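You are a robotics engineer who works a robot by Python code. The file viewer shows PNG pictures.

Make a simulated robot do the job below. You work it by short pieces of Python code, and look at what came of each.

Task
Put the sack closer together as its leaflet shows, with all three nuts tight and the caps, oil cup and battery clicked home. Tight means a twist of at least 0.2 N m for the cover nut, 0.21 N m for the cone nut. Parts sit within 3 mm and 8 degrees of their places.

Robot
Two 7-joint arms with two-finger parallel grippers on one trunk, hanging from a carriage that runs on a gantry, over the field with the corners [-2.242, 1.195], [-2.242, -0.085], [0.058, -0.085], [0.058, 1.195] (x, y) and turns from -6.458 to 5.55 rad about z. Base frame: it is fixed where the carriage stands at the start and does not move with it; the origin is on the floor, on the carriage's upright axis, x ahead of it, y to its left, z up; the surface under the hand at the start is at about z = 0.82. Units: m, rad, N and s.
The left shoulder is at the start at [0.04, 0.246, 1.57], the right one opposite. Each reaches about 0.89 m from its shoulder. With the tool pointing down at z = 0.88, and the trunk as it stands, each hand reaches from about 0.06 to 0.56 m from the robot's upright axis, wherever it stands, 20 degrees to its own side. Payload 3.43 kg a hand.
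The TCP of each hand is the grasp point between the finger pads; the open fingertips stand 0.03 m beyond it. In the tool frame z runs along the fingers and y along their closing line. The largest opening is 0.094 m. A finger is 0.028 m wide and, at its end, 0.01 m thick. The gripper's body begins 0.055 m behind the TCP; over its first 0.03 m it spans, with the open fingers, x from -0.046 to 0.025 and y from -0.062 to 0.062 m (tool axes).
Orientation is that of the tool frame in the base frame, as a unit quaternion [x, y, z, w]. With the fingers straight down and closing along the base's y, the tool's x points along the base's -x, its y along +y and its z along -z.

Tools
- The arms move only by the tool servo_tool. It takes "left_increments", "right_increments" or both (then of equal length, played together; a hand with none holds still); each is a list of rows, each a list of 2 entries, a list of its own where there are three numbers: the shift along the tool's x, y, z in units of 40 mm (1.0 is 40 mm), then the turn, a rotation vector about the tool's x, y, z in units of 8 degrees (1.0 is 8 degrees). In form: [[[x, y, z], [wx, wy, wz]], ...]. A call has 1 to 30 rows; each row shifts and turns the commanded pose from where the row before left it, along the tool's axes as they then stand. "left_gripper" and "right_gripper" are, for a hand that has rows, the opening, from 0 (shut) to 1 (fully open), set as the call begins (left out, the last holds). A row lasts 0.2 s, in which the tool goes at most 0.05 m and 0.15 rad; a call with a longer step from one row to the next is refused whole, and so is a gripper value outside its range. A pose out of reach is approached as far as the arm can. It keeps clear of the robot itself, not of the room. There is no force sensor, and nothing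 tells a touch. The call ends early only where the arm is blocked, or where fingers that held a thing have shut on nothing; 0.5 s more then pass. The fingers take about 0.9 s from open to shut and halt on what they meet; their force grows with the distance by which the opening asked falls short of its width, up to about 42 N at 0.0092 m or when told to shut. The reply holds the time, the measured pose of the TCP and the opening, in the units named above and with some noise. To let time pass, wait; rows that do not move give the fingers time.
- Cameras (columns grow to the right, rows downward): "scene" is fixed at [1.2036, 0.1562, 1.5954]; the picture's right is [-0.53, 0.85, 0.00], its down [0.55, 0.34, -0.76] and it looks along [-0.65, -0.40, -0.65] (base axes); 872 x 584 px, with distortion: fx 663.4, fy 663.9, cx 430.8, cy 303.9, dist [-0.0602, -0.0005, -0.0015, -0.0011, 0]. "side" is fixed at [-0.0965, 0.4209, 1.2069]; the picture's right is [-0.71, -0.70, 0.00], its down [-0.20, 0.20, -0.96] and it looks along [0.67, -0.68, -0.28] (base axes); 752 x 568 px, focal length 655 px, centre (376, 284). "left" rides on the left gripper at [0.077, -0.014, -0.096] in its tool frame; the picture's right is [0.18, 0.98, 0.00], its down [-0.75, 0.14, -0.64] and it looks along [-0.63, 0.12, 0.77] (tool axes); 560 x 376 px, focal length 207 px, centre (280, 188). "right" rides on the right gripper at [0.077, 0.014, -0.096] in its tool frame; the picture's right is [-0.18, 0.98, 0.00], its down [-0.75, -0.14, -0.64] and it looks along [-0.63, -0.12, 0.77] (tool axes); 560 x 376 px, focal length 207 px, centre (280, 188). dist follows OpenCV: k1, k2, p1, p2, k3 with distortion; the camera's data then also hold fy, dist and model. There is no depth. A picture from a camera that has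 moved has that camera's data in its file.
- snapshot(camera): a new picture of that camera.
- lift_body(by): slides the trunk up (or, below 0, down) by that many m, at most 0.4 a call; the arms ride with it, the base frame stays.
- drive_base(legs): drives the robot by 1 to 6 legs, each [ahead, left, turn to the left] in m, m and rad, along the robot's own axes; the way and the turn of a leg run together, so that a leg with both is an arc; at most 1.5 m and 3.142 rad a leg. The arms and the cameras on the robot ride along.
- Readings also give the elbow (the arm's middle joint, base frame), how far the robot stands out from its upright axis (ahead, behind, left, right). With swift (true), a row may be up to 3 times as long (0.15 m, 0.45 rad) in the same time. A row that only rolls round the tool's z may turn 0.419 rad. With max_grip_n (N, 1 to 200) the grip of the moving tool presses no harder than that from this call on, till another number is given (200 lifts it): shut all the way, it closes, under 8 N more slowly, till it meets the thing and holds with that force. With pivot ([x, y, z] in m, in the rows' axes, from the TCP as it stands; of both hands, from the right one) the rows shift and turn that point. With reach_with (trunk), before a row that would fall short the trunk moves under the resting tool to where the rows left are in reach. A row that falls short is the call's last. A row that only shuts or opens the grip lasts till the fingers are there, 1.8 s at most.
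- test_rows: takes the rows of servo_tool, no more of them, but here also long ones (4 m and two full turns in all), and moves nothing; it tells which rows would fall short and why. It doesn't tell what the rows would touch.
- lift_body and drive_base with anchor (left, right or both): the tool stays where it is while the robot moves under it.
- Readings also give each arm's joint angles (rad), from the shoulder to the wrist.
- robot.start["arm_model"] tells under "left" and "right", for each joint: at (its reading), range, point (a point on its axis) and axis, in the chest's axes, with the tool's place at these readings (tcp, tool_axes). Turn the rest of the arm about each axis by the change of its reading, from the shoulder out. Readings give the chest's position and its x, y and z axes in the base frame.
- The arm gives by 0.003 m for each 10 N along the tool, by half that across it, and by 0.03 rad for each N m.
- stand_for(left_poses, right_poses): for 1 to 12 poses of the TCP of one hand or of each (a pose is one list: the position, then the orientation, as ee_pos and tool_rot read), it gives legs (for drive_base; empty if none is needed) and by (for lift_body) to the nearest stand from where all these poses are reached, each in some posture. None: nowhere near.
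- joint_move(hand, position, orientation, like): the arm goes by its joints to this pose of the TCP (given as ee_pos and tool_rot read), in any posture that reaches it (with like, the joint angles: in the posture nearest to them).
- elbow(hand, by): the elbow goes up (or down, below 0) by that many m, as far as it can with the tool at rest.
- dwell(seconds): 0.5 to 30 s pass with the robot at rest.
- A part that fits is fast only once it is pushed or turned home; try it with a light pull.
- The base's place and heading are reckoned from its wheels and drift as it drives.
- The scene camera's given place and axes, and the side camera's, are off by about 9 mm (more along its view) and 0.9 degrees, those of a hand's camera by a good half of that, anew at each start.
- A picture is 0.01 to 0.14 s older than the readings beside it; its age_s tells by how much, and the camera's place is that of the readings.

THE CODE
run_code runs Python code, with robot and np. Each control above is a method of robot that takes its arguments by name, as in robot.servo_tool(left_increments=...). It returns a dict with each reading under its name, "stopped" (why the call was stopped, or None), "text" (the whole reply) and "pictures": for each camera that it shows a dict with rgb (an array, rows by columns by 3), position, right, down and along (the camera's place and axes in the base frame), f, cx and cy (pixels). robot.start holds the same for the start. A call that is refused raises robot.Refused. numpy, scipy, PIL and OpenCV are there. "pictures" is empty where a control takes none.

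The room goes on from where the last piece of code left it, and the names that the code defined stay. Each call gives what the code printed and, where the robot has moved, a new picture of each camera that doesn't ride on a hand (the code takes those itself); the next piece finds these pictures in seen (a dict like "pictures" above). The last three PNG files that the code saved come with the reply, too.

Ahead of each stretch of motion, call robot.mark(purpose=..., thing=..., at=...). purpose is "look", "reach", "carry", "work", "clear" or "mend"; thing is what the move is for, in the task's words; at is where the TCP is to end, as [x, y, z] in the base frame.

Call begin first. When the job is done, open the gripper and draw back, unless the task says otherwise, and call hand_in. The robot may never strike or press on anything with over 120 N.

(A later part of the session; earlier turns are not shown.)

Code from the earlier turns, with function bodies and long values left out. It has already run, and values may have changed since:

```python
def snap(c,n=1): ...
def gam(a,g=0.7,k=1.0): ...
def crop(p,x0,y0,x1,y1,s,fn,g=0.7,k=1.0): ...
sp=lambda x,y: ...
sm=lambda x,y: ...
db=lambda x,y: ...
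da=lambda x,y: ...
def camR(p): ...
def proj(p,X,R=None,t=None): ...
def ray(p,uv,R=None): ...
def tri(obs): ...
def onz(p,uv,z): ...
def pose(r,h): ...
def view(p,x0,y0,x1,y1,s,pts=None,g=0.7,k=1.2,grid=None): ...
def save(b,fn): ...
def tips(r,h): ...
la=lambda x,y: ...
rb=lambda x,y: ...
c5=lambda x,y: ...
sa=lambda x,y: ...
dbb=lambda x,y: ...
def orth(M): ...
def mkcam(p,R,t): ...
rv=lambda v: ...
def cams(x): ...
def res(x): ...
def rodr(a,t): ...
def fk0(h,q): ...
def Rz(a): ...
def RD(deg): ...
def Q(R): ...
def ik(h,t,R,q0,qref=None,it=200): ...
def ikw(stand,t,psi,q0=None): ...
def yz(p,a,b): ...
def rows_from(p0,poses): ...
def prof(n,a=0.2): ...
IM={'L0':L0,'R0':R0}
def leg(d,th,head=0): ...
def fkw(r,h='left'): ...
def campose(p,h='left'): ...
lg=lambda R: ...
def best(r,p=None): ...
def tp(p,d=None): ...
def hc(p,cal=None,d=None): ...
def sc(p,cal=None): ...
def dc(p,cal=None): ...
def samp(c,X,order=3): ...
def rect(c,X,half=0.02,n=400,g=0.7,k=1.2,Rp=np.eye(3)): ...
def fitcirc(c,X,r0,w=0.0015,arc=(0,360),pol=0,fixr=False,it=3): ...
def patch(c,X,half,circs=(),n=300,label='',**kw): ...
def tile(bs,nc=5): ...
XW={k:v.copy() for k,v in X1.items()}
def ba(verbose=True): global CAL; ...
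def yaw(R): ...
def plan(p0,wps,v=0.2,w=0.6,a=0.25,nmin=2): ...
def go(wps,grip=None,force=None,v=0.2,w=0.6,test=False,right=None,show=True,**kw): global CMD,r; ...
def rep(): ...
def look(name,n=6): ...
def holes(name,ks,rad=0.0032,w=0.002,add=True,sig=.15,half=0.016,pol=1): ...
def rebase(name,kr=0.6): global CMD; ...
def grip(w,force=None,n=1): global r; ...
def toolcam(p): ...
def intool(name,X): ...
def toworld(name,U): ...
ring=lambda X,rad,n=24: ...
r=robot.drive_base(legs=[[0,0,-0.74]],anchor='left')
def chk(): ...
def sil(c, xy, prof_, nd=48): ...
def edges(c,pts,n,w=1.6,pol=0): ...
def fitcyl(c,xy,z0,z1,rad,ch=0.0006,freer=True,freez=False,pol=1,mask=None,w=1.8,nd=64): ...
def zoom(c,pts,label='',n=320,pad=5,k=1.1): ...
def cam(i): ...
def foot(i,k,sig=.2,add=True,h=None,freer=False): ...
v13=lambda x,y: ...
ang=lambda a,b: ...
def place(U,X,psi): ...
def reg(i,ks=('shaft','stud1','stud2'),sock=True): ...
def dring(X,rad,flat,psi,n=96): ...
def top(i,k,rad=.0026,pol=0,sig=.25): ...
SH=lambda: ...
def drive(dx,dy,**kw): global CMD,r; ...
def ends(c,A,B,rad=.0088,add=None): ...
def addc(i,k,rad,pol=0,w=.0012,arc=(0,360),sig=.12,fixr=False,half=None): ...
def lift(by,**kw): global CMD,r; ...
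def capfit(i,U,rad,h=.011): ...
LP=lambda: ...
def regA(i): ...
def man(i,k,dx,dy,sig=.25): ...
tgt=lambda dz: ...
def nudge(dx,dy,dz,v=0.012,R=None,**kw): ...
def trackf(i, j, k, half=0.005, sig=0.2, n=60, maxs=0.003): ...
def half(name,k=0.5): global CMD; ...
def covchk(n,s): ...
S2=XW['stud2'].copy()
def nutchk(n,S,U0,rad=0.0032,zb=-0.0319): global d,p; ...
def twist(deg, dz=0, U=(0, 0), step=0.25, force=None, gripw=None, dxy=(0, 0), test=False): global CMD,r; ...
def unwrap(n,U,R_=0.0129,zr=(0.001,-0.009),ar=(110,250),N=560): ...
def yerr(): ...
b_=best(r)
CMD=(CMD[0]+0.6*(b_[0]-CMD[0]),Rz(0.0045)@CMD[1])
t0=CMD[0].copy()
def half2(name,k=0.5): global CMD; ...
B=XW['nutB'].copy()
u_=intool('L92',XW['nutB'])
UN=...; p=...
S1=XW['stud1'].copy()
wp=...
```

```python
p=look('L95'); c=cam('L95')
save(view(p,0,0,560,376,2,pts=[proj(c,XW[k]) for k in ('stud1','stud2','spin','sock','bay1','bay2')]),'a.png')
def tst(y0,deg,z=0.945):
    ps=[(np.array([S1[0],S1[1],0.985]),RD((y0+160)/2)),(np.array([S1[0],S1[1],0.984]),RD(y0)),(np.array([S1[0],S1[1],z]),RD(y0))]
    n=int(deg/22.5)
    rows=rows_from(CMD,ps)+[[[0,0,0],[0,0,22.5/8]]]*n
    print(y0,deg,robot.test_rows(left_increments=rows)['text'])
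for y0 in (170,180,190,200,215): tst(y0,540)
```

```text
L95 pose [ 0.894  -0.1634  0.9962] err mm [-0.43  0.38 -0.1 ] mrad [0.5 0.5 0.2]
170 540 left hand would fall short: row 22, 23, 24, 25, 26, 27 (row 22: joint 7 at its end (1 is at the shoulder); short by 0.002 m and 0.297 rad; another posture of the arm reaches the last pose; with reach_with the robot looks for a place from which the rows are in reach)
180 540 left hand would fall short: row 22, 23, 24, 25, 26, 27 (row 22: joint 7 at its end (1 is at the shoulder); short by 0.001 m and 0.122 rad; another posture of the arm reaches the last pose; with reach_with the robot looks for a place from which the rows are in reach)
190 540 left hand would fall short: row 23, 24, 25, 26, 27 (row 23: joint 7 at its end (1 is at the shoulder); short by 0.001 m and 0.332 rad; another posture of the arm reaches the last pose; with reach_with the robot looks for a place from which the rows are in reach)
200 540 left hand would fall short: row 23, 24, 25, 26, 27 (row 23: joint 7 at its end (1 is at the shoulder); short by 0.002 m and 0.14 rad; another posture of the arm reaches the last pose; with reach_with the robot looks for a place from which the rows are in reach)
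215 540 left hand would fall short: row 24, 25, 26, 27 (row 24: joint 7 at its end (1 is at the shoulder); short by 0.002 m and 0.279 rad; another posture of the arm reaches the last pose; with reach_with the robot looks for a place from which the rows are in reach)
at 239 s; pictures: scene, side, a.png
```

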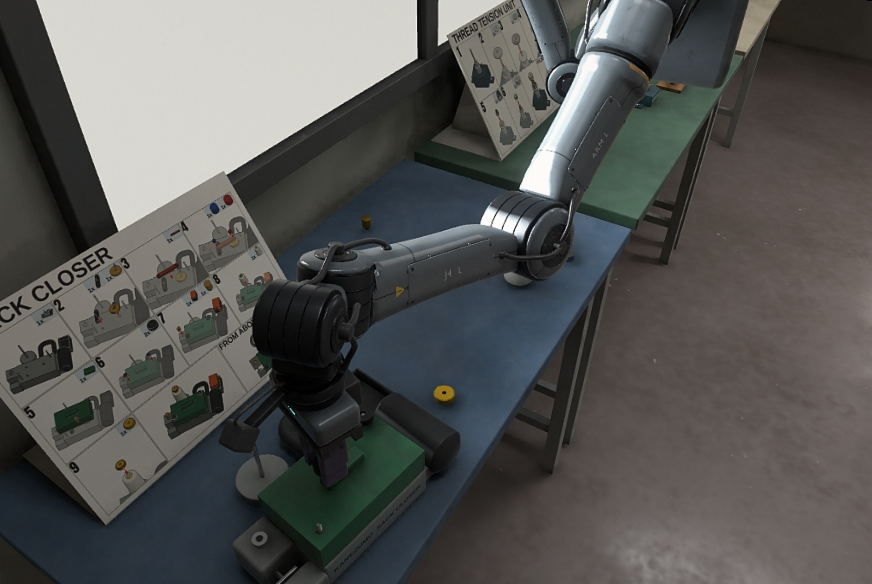

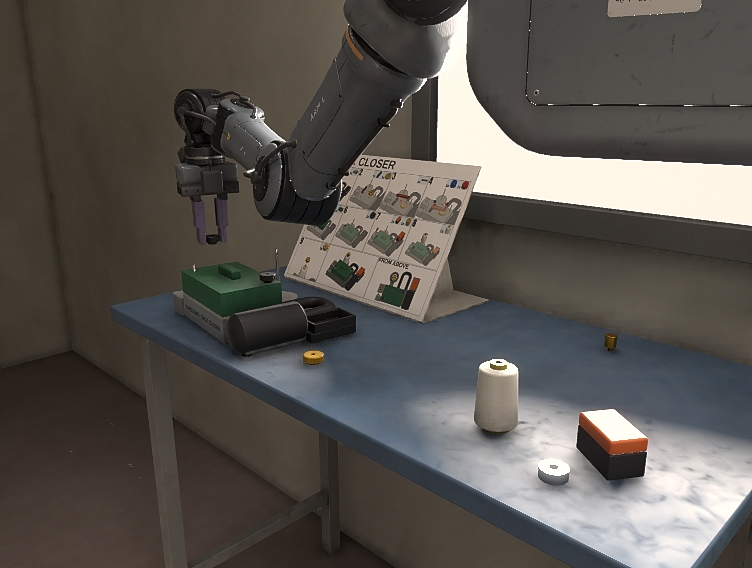

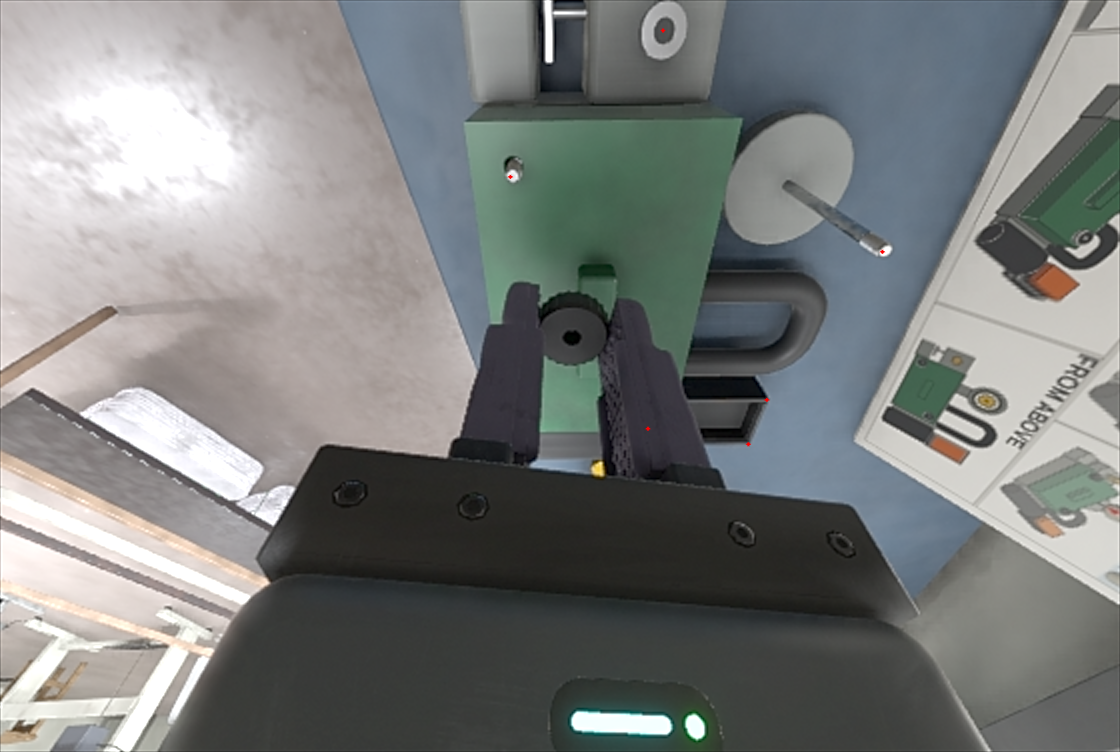

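```python
T,R=place([UN[0][0],UN[0][1],-0.0334],S1+[0,0,0.030],185)
go([(T+[-0.004,-0.001,0.005],RD(182)),(T,R)],v=.08,w=.5); chk()
p=look('L96'); bs=[]
for n in ('L94','L95','L96'):
    c=cam(n)
    for k,h in (('stud1',.008),('sock',.012),('spin',.008)):
        bs.append(patch(c,XW[k],h,[(XW[k],.0021 if k!='sock' else .0042)],n=300,label=n+k,k=0.9))
save(tile(bs,3),'a.png')
```

```text
t 241.0 pos [ 0.9342 -0.147   0.983 ] err mm [-0.8  0.1 -1. ] mrad [ 1.3  5.1 -6.8] yaw -175.4 w 0.0256 q [0.44, 0.869, 0.852, 0.754, 0.82, -1.756, 2.669] cz 1.3284 
L96 pose [ 0.9338 -0.1466  0.9828] err mm [-1.21  0.46 -1.24] mrad [ 1.8  4.1 -6.8]
at 241 s; pictures: scene, side, a.png
```

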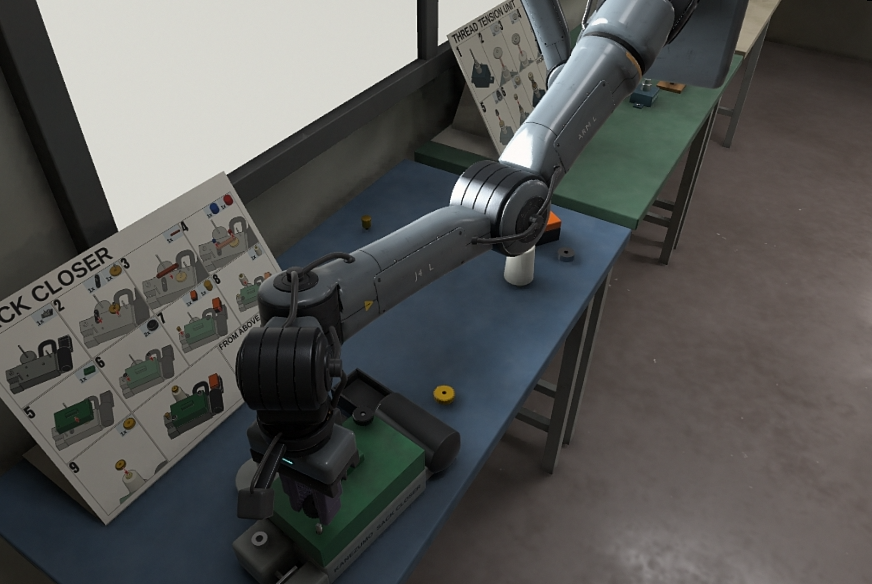

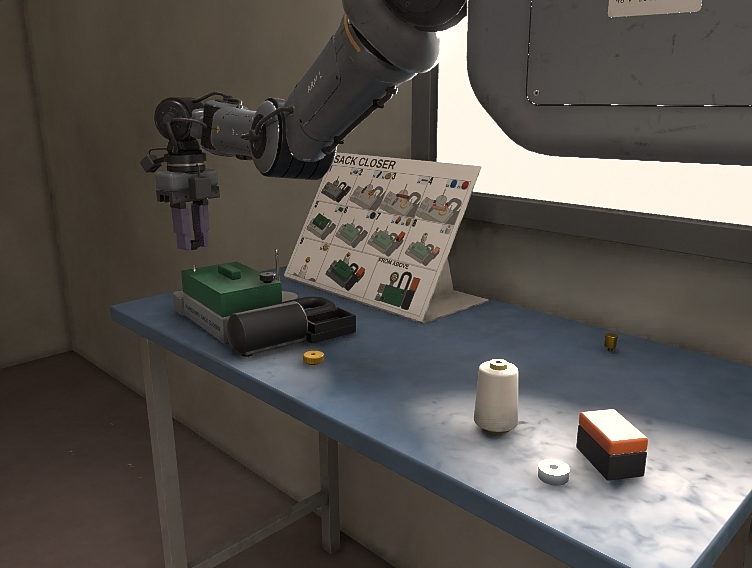

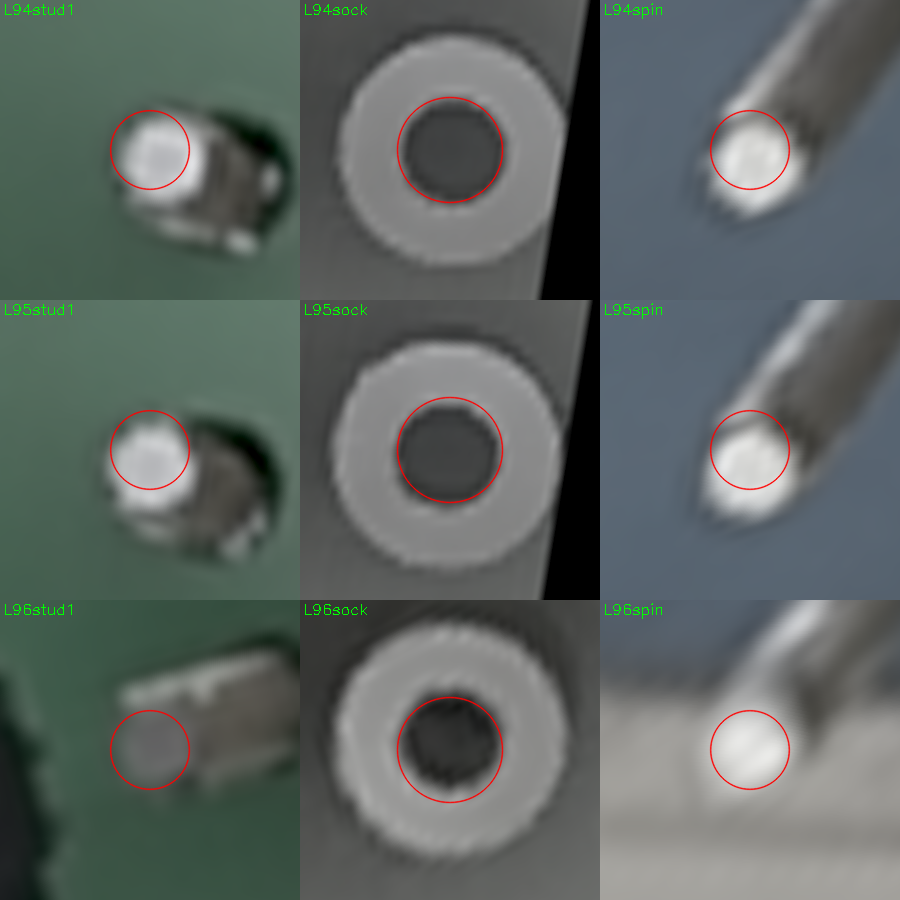

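```python
for n in ('L94','L95'):
    addc(n,'stud1',.0022,pol=-1); addc(n,'spin',.0023,pol=-1); addc(n,'sock',.0092,pol=-1,arc=(60,300))
addc('L96','sock',.0092,pol=-1); man('L96','stud1',0.2,0.15)
ba(False); S1=XW['stud1'].copy(); print(S1,XW['sock'],XW['spin'],tp(IM['L96'])[0],intool('L96',S1)*1e3)
UN=fitcirc(toolcam(IM['L96']),UN[0],0.0032,0.0018,pol=1,it=4); print(UN)
half2('L96',0.6)
T,R=place([UN[0][0],UN[0][1],-0.0334],S1+[0,0,0.0015],185)
go([(T+[0,0,0.012],R),(T,R)],v=.04); chk()
p=look('L97'); b=addc('L97','sock',.0092,pol=-1); ba(False)
print((toworld('L97',[UN[0][0],UN[0][1],-0.0334])-XW['stud1'])*1e3); save(b,'a.png')
```

```text
L94 stud1 [ 0.9371 -0.1477  0.9206] [ 0.76 -0.57] 2.1 0.05
L94 spin [ 0.8869 -0.2932  0.9325] [ 0.33 -0.91] 2.12 0.05
L94 sock [ 0.9701 -0.2146  0.8778] [ 0.31 -0.14] 9.08 0.05
L95 stud1 [ 0.9364 -0.1481  0.9206] [ 0.12 -0.99] 2.12 0.05
L95 spin [ 0.8866 -0.2935  0.9325] [ 0.07 -1.22] 2.16 0.07
L95 sock [ 0.9695 -0.2149  0.8778] [-0.3 -0.4] 9.03 0.05
L96 sock [ 0.9699 -0.2136  0.8778] [0.05 0.85] 9.15 0.08
[ 0.9366 -0.1474  0.9204] [ 0.9698 -0.2144  0.8777] [ 0.8869 -0.2924  0.9324] [ 0.9338 -0.1471  0.9829] [ -3.0472   0.6255 -62.4791]
(array([-0.0014,  0.0002, -0.0199]), np.float64(0.0032728955883348488), 0.07055294182170968)
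t 242.6 pos [ 0.9359 -0.1483  0.9548] err mm [ 0.7 -0.9 -0.6] mrad [ 3.4  2.5 -2.4] yaw -175.1 w 0.0256 q [0.504, 0.862, 0.881, 0.644, 0.843, -1.632, 2.625] cz 1.3281 
L97 pose [ 0.9356 -0.1477  0.955 ] err mm [ 0.32 -0.33 -0.33] mrad [ 3.7  1.8 -1.9]
L97 sock [ 0.9697 -0.2143  0.8777] [-0.07  0.07] 9.12 0.06
[ 0.3297 -0.2658  1.1792]
at 243 s; pictures: scene, side, a.png
```

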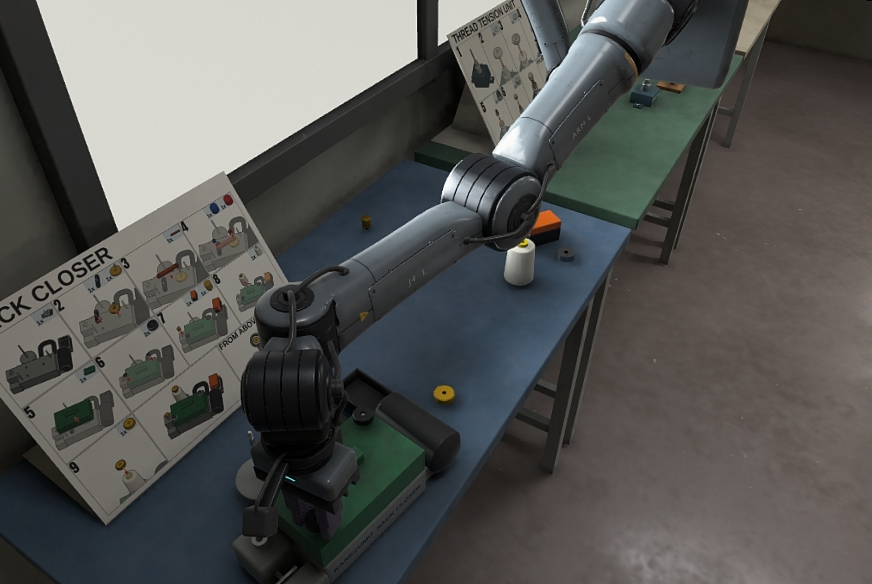

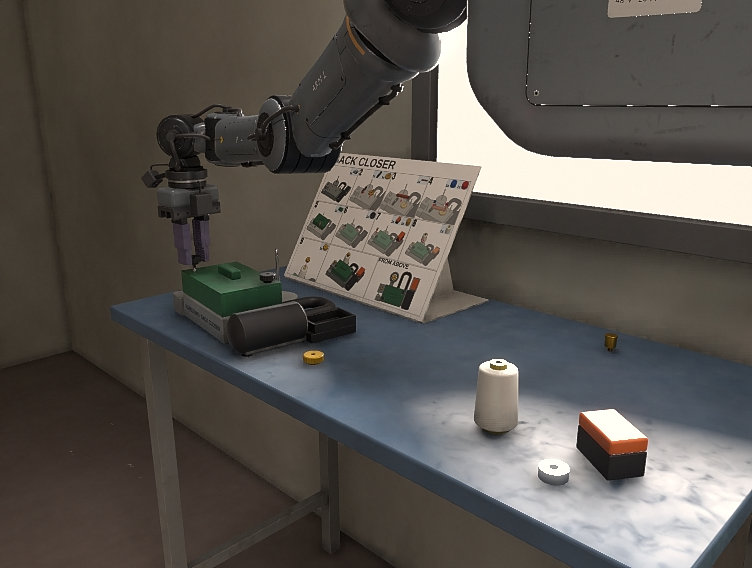

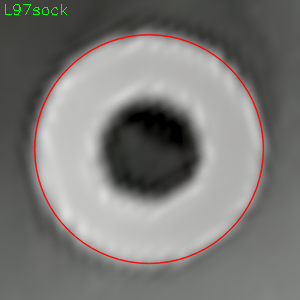

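```python
nudge(-0.0002,0.0002,-0.0095,v=.01)
nutchk('L98',S1,UN[0],zb=-0.0334)
twist(405,-0.001,(-0.0013,0.0001),0.25,test=True)
```

```text
t 244.7 pos [ 0.9361 -0.148   0.9463] err mm [ 1.1 -0.9  0.4] mrad [ 2.7  5.7 -1.1] yaw -175.1 w 0.0254 q [0.517, 0.86, 0.901, 0.618, 0.826, -1.6, 2.634] cz 1.3281 
L98 pose [ 0.9362 -0.1474  0.9462] err mm [ 1.2  -0.17  0.39] mrad [ 3.1  4.4 -1. ]
in hand [ -1.2357   0.088  -19.9239] (np.float64(0.0032208809716079757), 0.053041312694381615)
bottom-stud [ 0.8475  0.1349 -7.6141] [6.283, -0.698]
30 every row is in reach
at 245 s; pictures: scene, side, a.png
```

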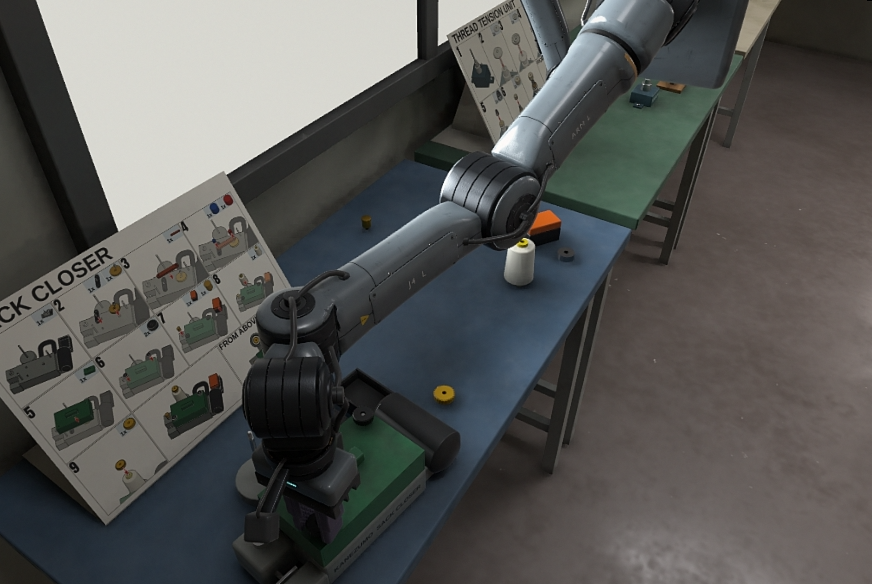

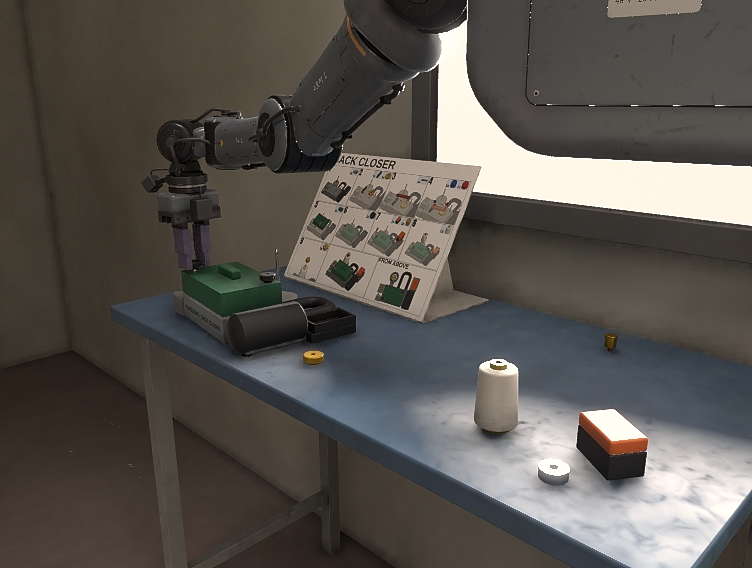

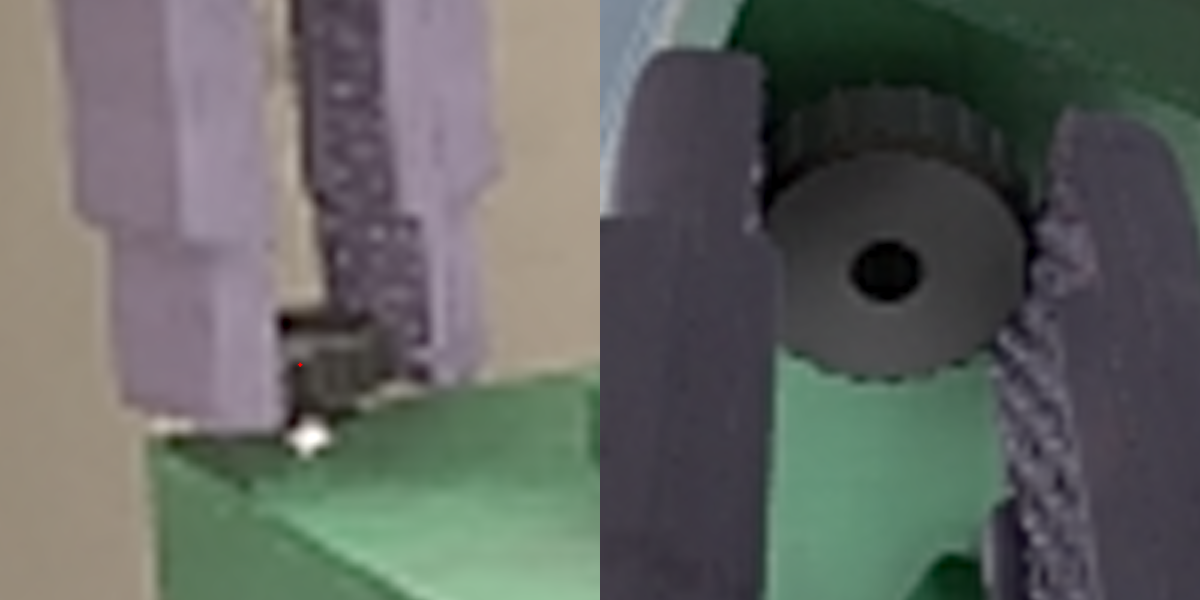

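```python
robot.mark(purpose='work',thing='second cover nut (black): screw it tight',at=[S1[0],S1[1],0.9415])
twist(405,-0.0014,(-0.0012,0.0001),0.27); chk()
nutchk('L99',S1,UN[0],zb=-0.0334)
```

```text
t 250.8 pos [ 0.9356 -0.1464  0.9452] err mm [ 0.2 -0.   0.8] mrad [ 4.5  4.2 -4. ] yaw 139.8 w 0.0247 q [0.428, 1.157, 0.803, 0.232, -1.075, -1.253, -2.681] cz 1.3294 
L99 pose [ 0.9354 -0.1462  0.9451] err mm [0.03 0.11 0.7 ] mrad [ 5.1  3.7 -3.9]
in hand [ -1.0524   0.3056 -19.9239] (np.float64(0.003187419189514542), 0.06805230526485961)
bottom-stud [-0.38    0.3524 -8.7046] [0.349, -6.283]
at 251 s; pictures: scene, side, a.png
```

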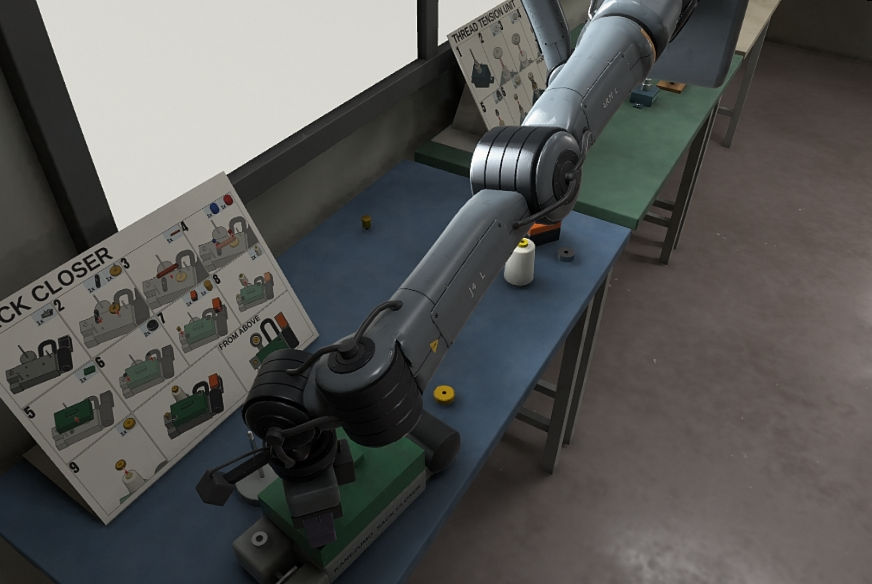

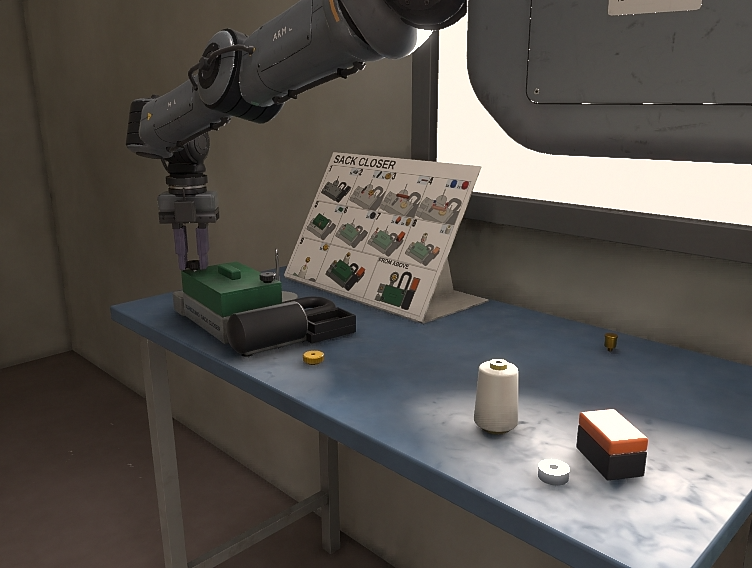

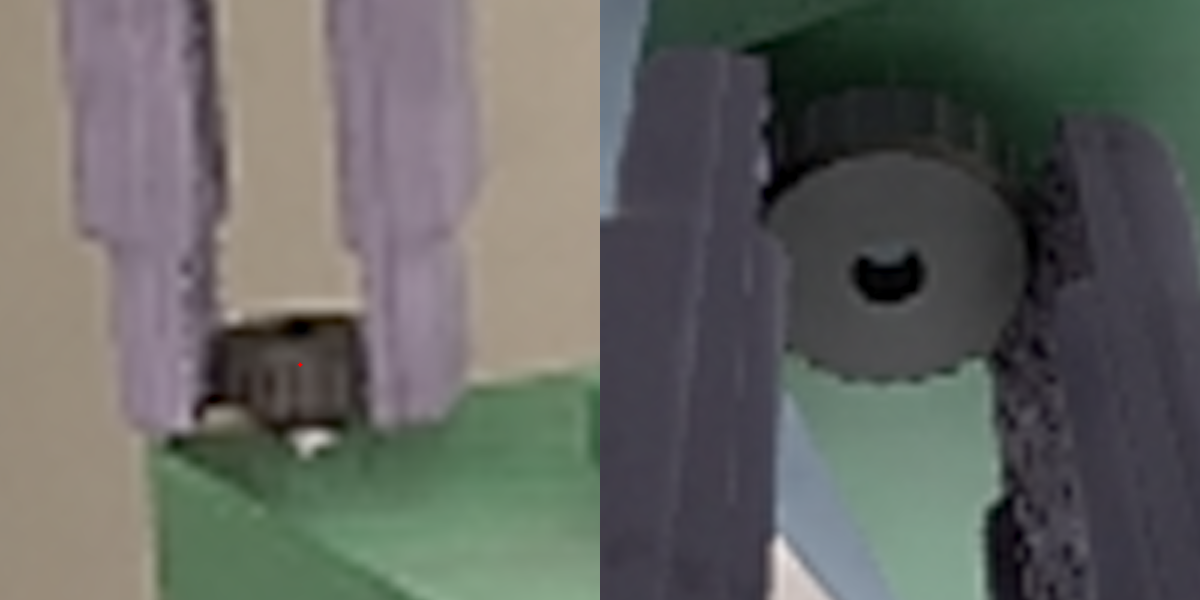

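```python
grip(0.035)
twist(-410,-0.001,(0,0),0.36,dxy=(S1[0]-CMD[0][0],S1[1]-CMD[0][1])); chk()
grip(0,25)
nutchk('L100',S1,np.array([0,0,-0.019]))
twist(405,-0.0011,(0,0),0.27); chk()
nutchk('L101',S1,np.array([0,0,-0.019]))
if yerr()<6 and r['left_grip_width']<0.0248:
    grip(0.035)
    twist(-405,0.0004,(0,0),0.36); chk()
    grip(0,25)
    twist(405,-0.0011,(0,0),0.27); chk()
    nutchk('L102',S1,np.array([0,0,-0.019]))
```

```text
t 251.5 pos [ 0.936  -0.1458  0.9431] err mm [ 0.6  0.5 -1.3] mrad [-1.8  0.8 -4.5] yaw 139.7 w 0.0348 q [0.417, 1.155, 0.806, 0.232, -1.077, -1.237, -2.681] cz 1.3293 
t 256.4 pos [ 0.9377 -0.1477  0.9443] err mm [ 1.1 -0.2  0.8] mrad [ 4.3  5.3 -2.6] yaw -170.1 w 0.0348 q [0.696, 0.929, 0.895, 0.396, 0.988, -1.426, 2.532] cz 1.3291 
t 257.3 pos [ 0.9377 -0.1475  0.9443] err mm [ 1.1 -0.1  0.9] mrad [ 4.3  5.3 -1.7] yaw -170.1 w 0.0246 q [0.696, 0.929, 0.895, 0.396, 0.988, -1.426, 2.534] cz 1.3291 
L100 pose [ 0.9377 -0.1473  0.944 ] err mm [1.06 0.12 0.57] mrad [ 4.2  4.4 -1.8]
in hand [  1.5382   0.3349 -19.    ] (np.float64(0.003246236294317877), 0.047563417862534596)
bottom-stud [ 0.9236  0.2547 -8.3335] [6.283, -0.524]
t 263.3 pos [ 0.9369 -0.1484  0.9421] err mm [ 0.3 -1.  -0.2] mrad [ 2.  -6.7 -4.5] yaw 144.7 w 0.0245 q [0.419, 1.15, 0.803, 0.243, -1.068, -1.241, -2.595] cz 1.329 
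L101 pose [ 0.9369 -0.148   0.9421] err mm [ 0.26 -0.59 -0.2 ] mrad [ 2.7 -6.3 -3.9]
in hand [  1.6431   0.3864 -19.    ] (np.float64(0.0031835099336726892), 0.06055919698900247)
bottom-stud [  0.4624  -0.5081 -10.2008] [0.349, -6.283]
t 264.0 pos [ 0.9387 -0.1477  0.9441] err mm [ 2.  -0.2  1.8] mrad [ 1.8 -6.4 -5.5] yaw 144.7 w 0.0352 q [0.422, 1.152, 0.805, 0.239, -1.061, -1.244, -2.604] cz 1.329 
t 269.1 pos [ 0.9376 -0.1478  0.9435] err mm [ 1.  -0.4  0.7] mrad [ 2.6 -1.5 -0.1] yaw -170.0 w 0.0352 q [0.672, 0.915, 0.904, 0.429, 0.99, -1.44, 2.534] cz 1.3292 
t 270.0 pos [ 0.9376 -0.148   0.9434] err mm [ 1.  -0.5  0.7] mrad [ 2.5 -1.6  0.2] yaw -170.0 w 0.0243 q [0.672, 0.915, 0.904, 0.429, 0.988, -1.44, 2.534] cz 1.3292 
t 276.0 pos [ 0.9381 -0.1479  0.9429] err mm [ 1.4 -0.4  1.3] mrad [ 2.9  0.5 -9.9] yaw 144.4 w 0.0243 q [0.44, 1.161, 0.778, 0.218, -1.061, -1.234, -2.611] cz 1.3291 
L102 pose [ 0.9375 -0.1478  0.9427] err mm [ 0.86 -0.41  1.07] mrad [  2.4  -0.1 -10.5]
in hand [  0.4335   0.2356 -19.    ] (np.float64(0.00315317872265234), 0.09492116885334978)
bottom-stud [ 0.8617 -0.331  -9.6346] [0.349, -6.283]
at 276 s; pictures: scene, side, a.png
```

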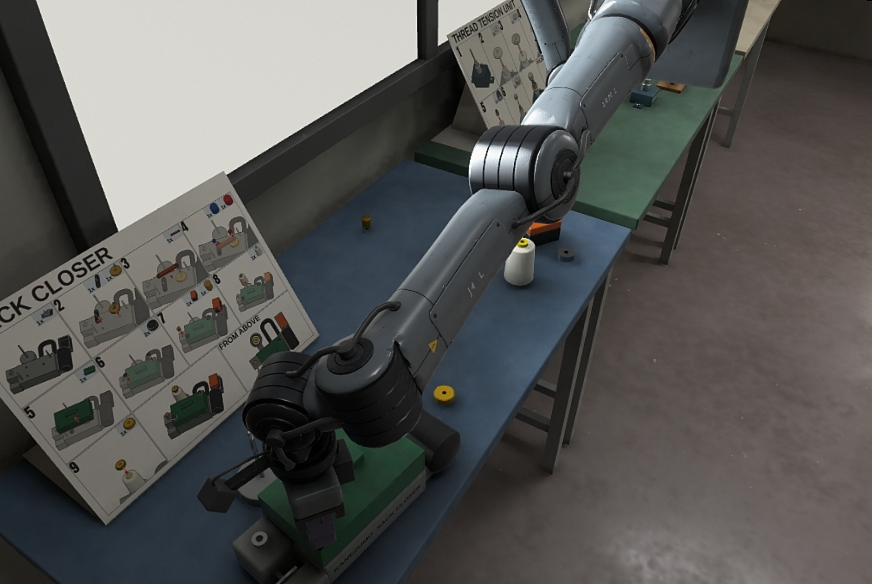

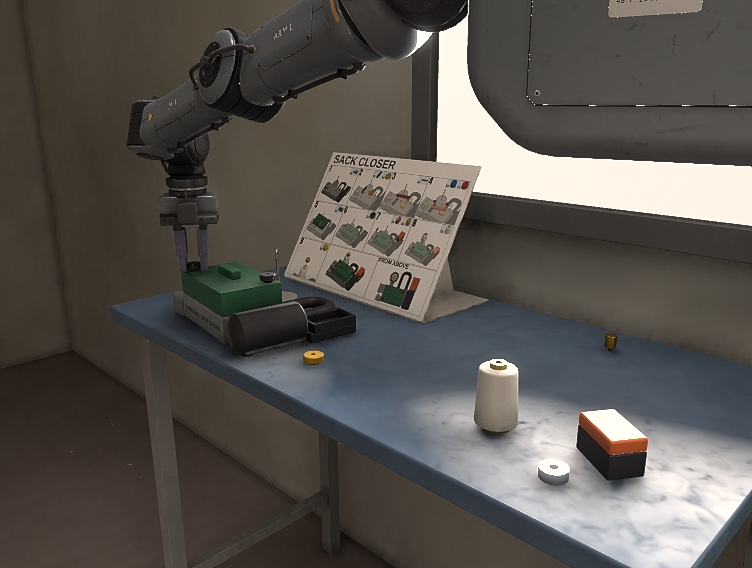

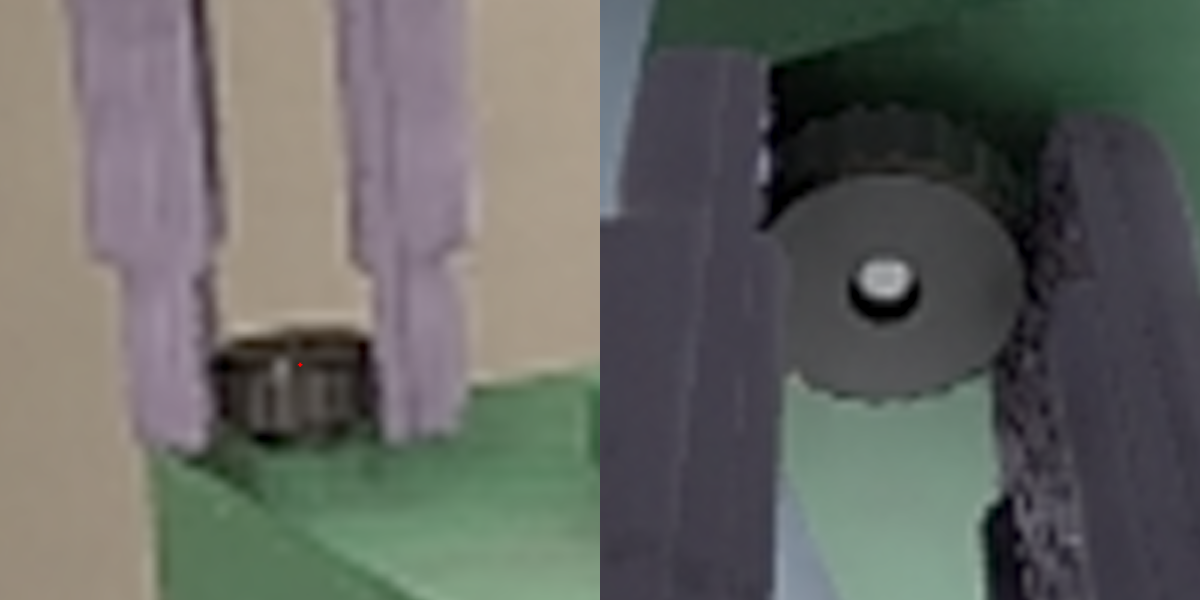

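```python
grip(0.035)
twist(-360,-0.0003,(0,0),0.36,dxy=(-0.0006,0.0002)); chk()
grip(0,25); y0=yerr()
twist(165,-0.0005,(0,0),0.25); chk(); tot=1215+165; print(tot,yerr())
look('L103')
for i in range(5):
    if yerr()>7 or r['left_grip_width']>0.0247: break
    twist(30,-0.0001,(0,0),0.12); chk(); tot+=30; print(tot,yerr())
nutchk('L104',S1,np.array([0,0,-0.019]))
```

```text
t 276.9 pos [ 0.9375 -0.1475  0.9439] err mm [ 0.9 -0.1  2.3] mrad [ 2.1 -0.6 -0.8] yaw 145.0 w 0.0353 q [0.442, 1.162, 0.78, 0.216, -1.058, -1.236, -2.606] cz 1.3292 
t 281.2 pos [ 0.9372 -0.1473  0.9437] err mm [ 1.2 -0.1  2.4] mrad [ 4.4  1.1 -1.3] yaw 144.9 w 0.0353 q [0.501, 0.853, 0.923, 0.625, 0.754, -1.588, 1.997] cz 1.3303 
t 282.5 pos [ 0.9373 -0.1478  0.9439] err mm [ 1.3 -0.6  2.6] mrad [ 2.3  2.2 -2.5] yaw 144.9 w 0.0243 q [0.503, 0.855, 0.923, 0.623, 0.754, -1.59, 1.997] cz 1.3303 
t 285.7 pos [ 0.9363 -0.1468  0.943 ] err mm [0.2 0.4 2.2] mrad [ 3.1  3.8 -3.3] yaw -20.2 w 0.0243 q [0.325, 0.853, 1.197, 0.733, -0.564, -1.646, 0.267] cz 1.3278 
1380 -3.2894698878159954
L103 pose [ 0.9362 -0.1465  0.9428] err mm [0.12 0.72 1.96] mrad [ 3.1  4.  -3.2]
t 287.1 pos [ 0.9366 -0.1466  0.9432] err mm [0.6 0.6 2.4] mrad [ 5.5  4.2 -1.3] yaw -50.1 w 0.024 q [0.326, 0.922, 1.183, 0.621, -0.77, -1.593, -0.059] cz 1.3279 
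1410 -1.2509038634190692
t 288.5 pos [ 0.9366 -0.1465  0.943 ] err mm [0.6 0.7 2.3] mrad [ 3.6  4.8 -0.6] yaw -80.0 w 0.0244 q [0.328, 0.998, 1.124, 0.497, -0.932, -1.508, -0.415] cz 1.3278 
1440 -0.6445018093622614
t 289.9 pos [ 0.936  -0.147   0.9427] err mm [-0.1  0.3  2.1] mrad [ 1.6  1.3 10.1] yaw -109.4 w 0.0245 q [0.346, 1.068, 1.021, 0.386, -1.012, -1.405, -0.833] cz 1.3279 
1470 10.135311942928801
L104 pose [ 0.9358 -0.1465  0.9427] err mm [-0.23  0.74  2.14] mrad [ 1.7  1.4 10.5]
in hand [ -0.6284  -0.0053 -19.    ] (np.float64(0.0031896286992340256), 0.08383205904997193)
bottom-stud [-0.878   0.9978 -9.6574] [2.094, -5.76]
at 290 s; pictures: scene, side, a.png
```

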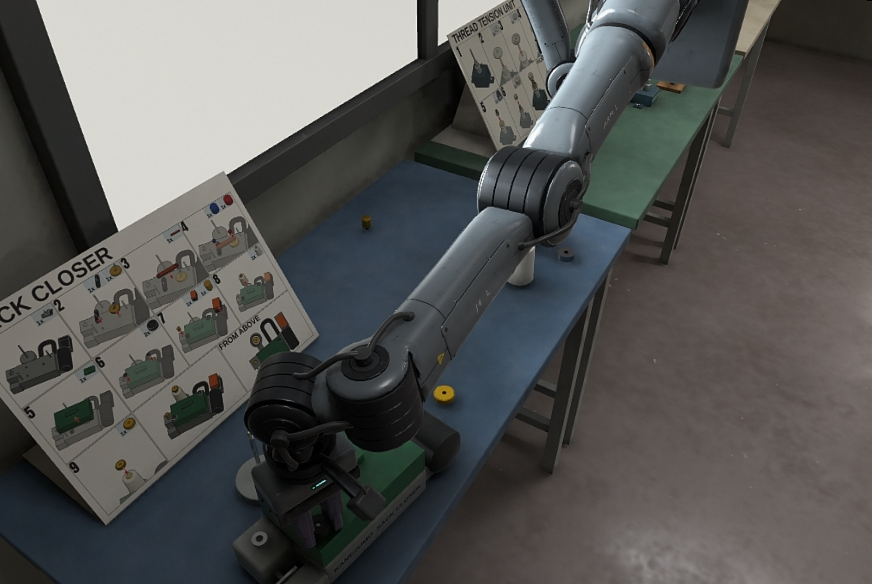

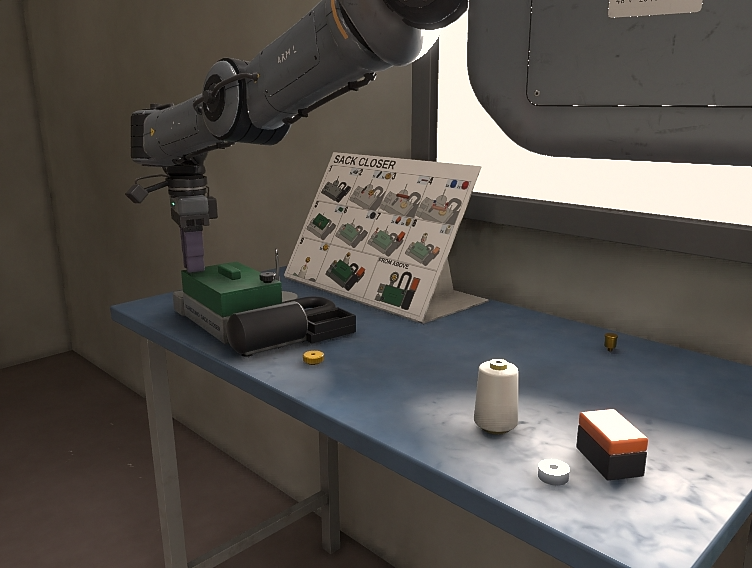

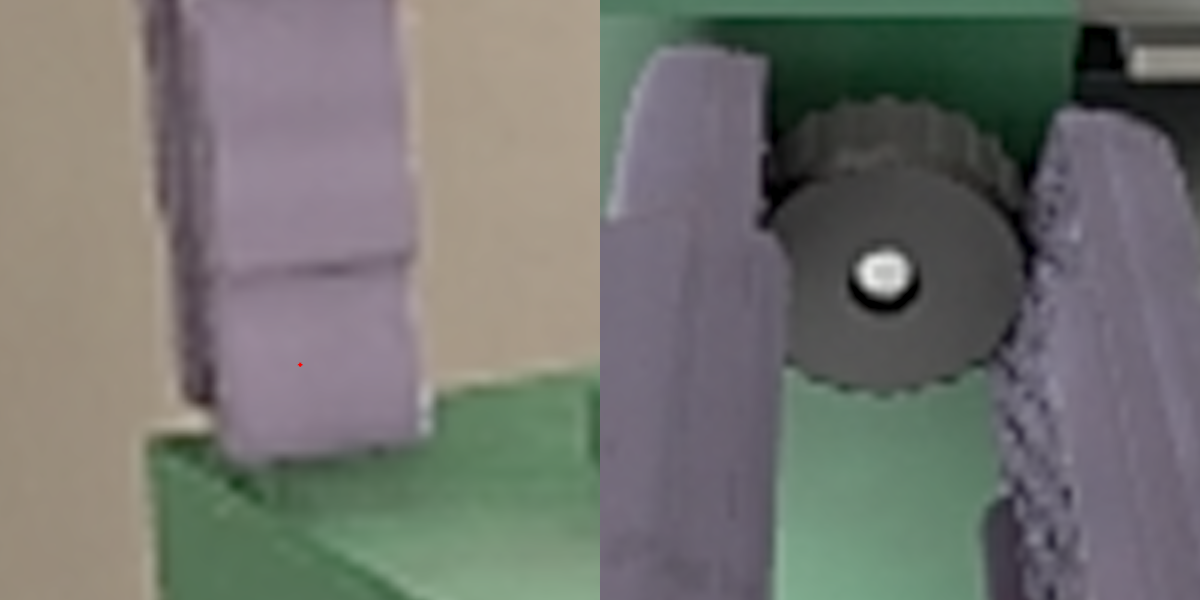

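```python
twist(15,0,(0,0),0.06); print(yerr())
nutchk('L105',S1,np.array([0,0,-0.019]))
save(np.vstack([unwrap(n,[-.0007,.0002,-.019]) for n in ('L103','L104','L105')]),'b.png')
```

```text
t 291.5 pos [ 0.936  -0.1472  0.9429] err mm [-0.  -0.   2.3] mrad [4.2 2.2 5.2] yaw -124.7 w 0.0257 q [0.365, 1.094, 0.967, 0.342, -1.028, -1.365, -1.075] cz 1.3279 
5.1691685810760575
L105 pose [ 0.9362 -0.1473  0.9427] err mm [ 0.19 -0.08  2.17] mrad [4.2 1.9 4.7]
in hand [ -0.8328  -0.0219 -19.    ] (np.float64(0.0032109996520432497), 0.08381312420449216)
bottom-stud [-0.4742  0.2552 -9.6259] [1.92, -5.934]
at 292 s; pictures: scene, side, a.png, b.png
```

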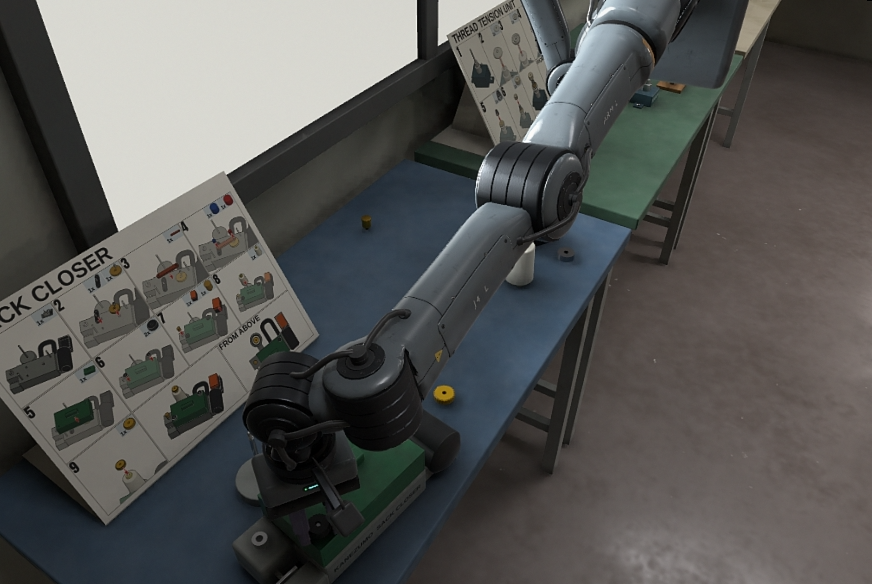

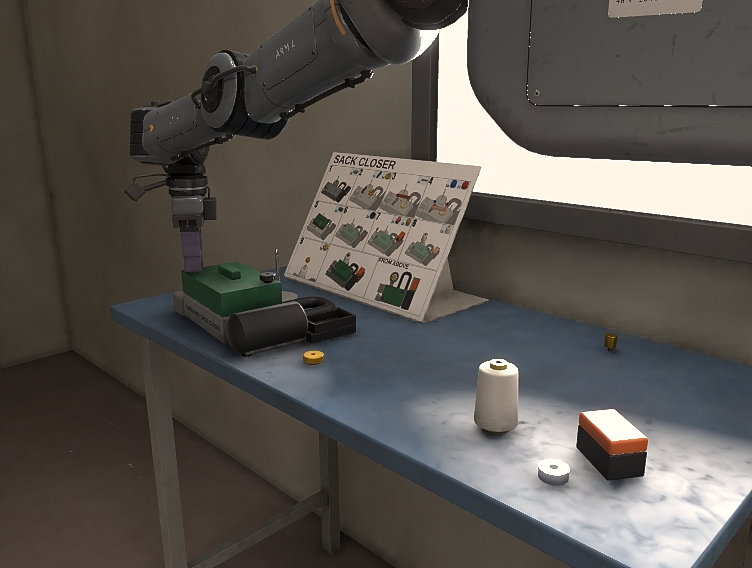

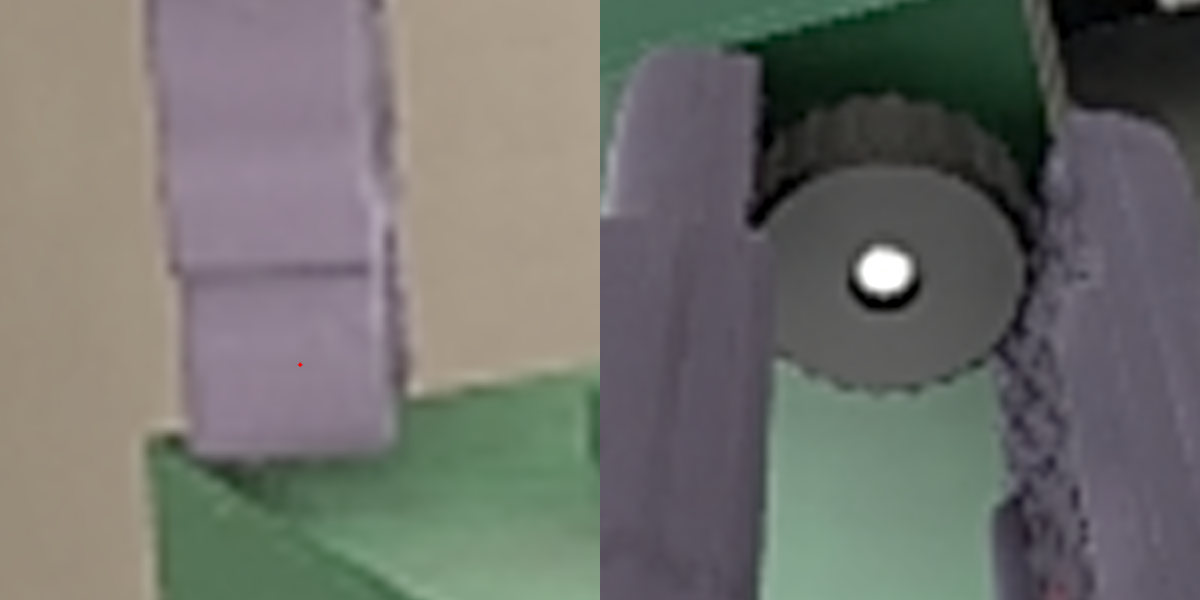

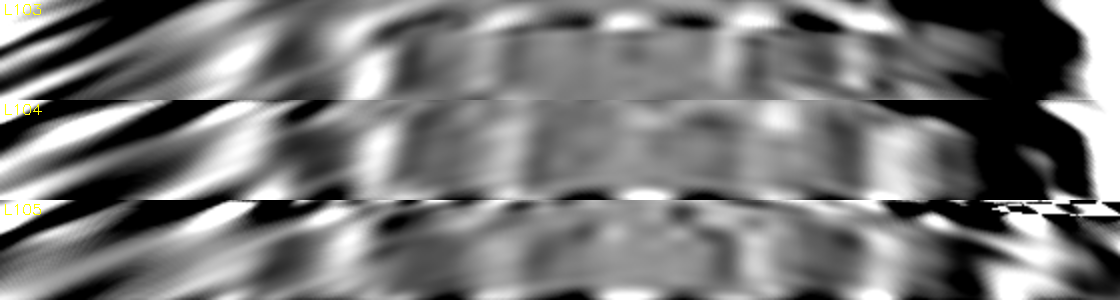

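```python
Cb=np.array([0.705,-0.258,0.852]); bs=[]
for n in IM:
    if n[0]!='L': continue
    try:
        c=cam(n); u=proj(c,Cb); t=tp(IM[n])[0]; cp_=IM[n]['position']
    except Exception as e: continue
    dd=np.linalg.norm(cp_-Cb)
    if 30<u[0]<530 and 15<u[1]<235 and dd<0.33 and np.dot(IM[n]['along'],Cb-cp_)>0: 
        print(n,np.round(u),round(dd,3),np.round(cp_,3)); bs.append(patch(c,Cb,0.06,[],n=240,label=n,k=2.2))
save(tile(bs[-30:],6),'a.png')
```

```text
L4 [295. 215.] 0.255 [ 0.53  -0.195  1.027]
L7 [293. 182.] 0.245 [ 0.586 -0.167  1.046]
L12 [287. 181.] 0.238 [ 0.609 -0.151  1.042]
L13 [146. 197.] 0.291 [ 0.866 -0.096  1.032]
L14 [ 92. 209.] 0.294 [ 0.902 -0.101  1.004]
L15 [ 92. 213.] 0.292 [ 0.902 -0.099  0.997]
L16 [ 89. 214.] 0.291 [ 0.903 -0.1    0.996]
L66 [131. 220.] 0.252 [ 0.531 -0.381  0.987]
L69 [339. 163.] 0.281 [ 0.86  -0.207  1.081]
L70 [346. 177.] 0.255 [ 0.859 -0.207  1.049]
L71 [345. 181.] 0.251 [ 0.86  -0.209  1.043]
L72 [346. 181.] 0.248 [ 0.859 -0.208  1.041]
L73 [189.  44.] 0.204 [ 0.706 -0.184  1.042]
L74 [393.  94.] 0.216 [ 0.81  -0.269  1.041]
L75 [394.  95.] 0.216 [ 0.811 -0.268  1.04 ]
L76 [321. 196.] 0.257 [ 0.86  -0.179  1.041]
L77 [321. 195.] 0.254 [ 0.858 -0.18   1.039]
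L78 [240. 194.] 0.252 [ 0.808 -0.123  1.038]
L79 [393.  74.] 0.209 [ 0.798 -0.274  1.039]
L80 [359. 175.] 0.242 [ 0.856 -0.221  1.038]
L81 [175. 107.] 0.216 [ 0.722 -0.148  1.037]
L82 [246. 198.] 0.255 [ 0.816 -0.124  1.038]
L83 [347. 185.] 0.245 [ 0.859 -0.21   1.036]
L84 [388.  55.] 0.201 [ 0.782 -0.274  1.037]
L85 [388.  53.] 0.201 [ 0.785 -0.274  1.036]
L87 [198. 162.] 0.237 [ 0.762 -0.122  1.038]
L88 [206. 172.] 0.24 [ 0.771 -0.12   1.037]
L89 [214. 179.] 0.244 [ 0.781 -0.119  1.038]
L90 [237. 194.] 0.25 [ 0.804 -0.121  1.037]
at 292 s; pictures: a.png
```

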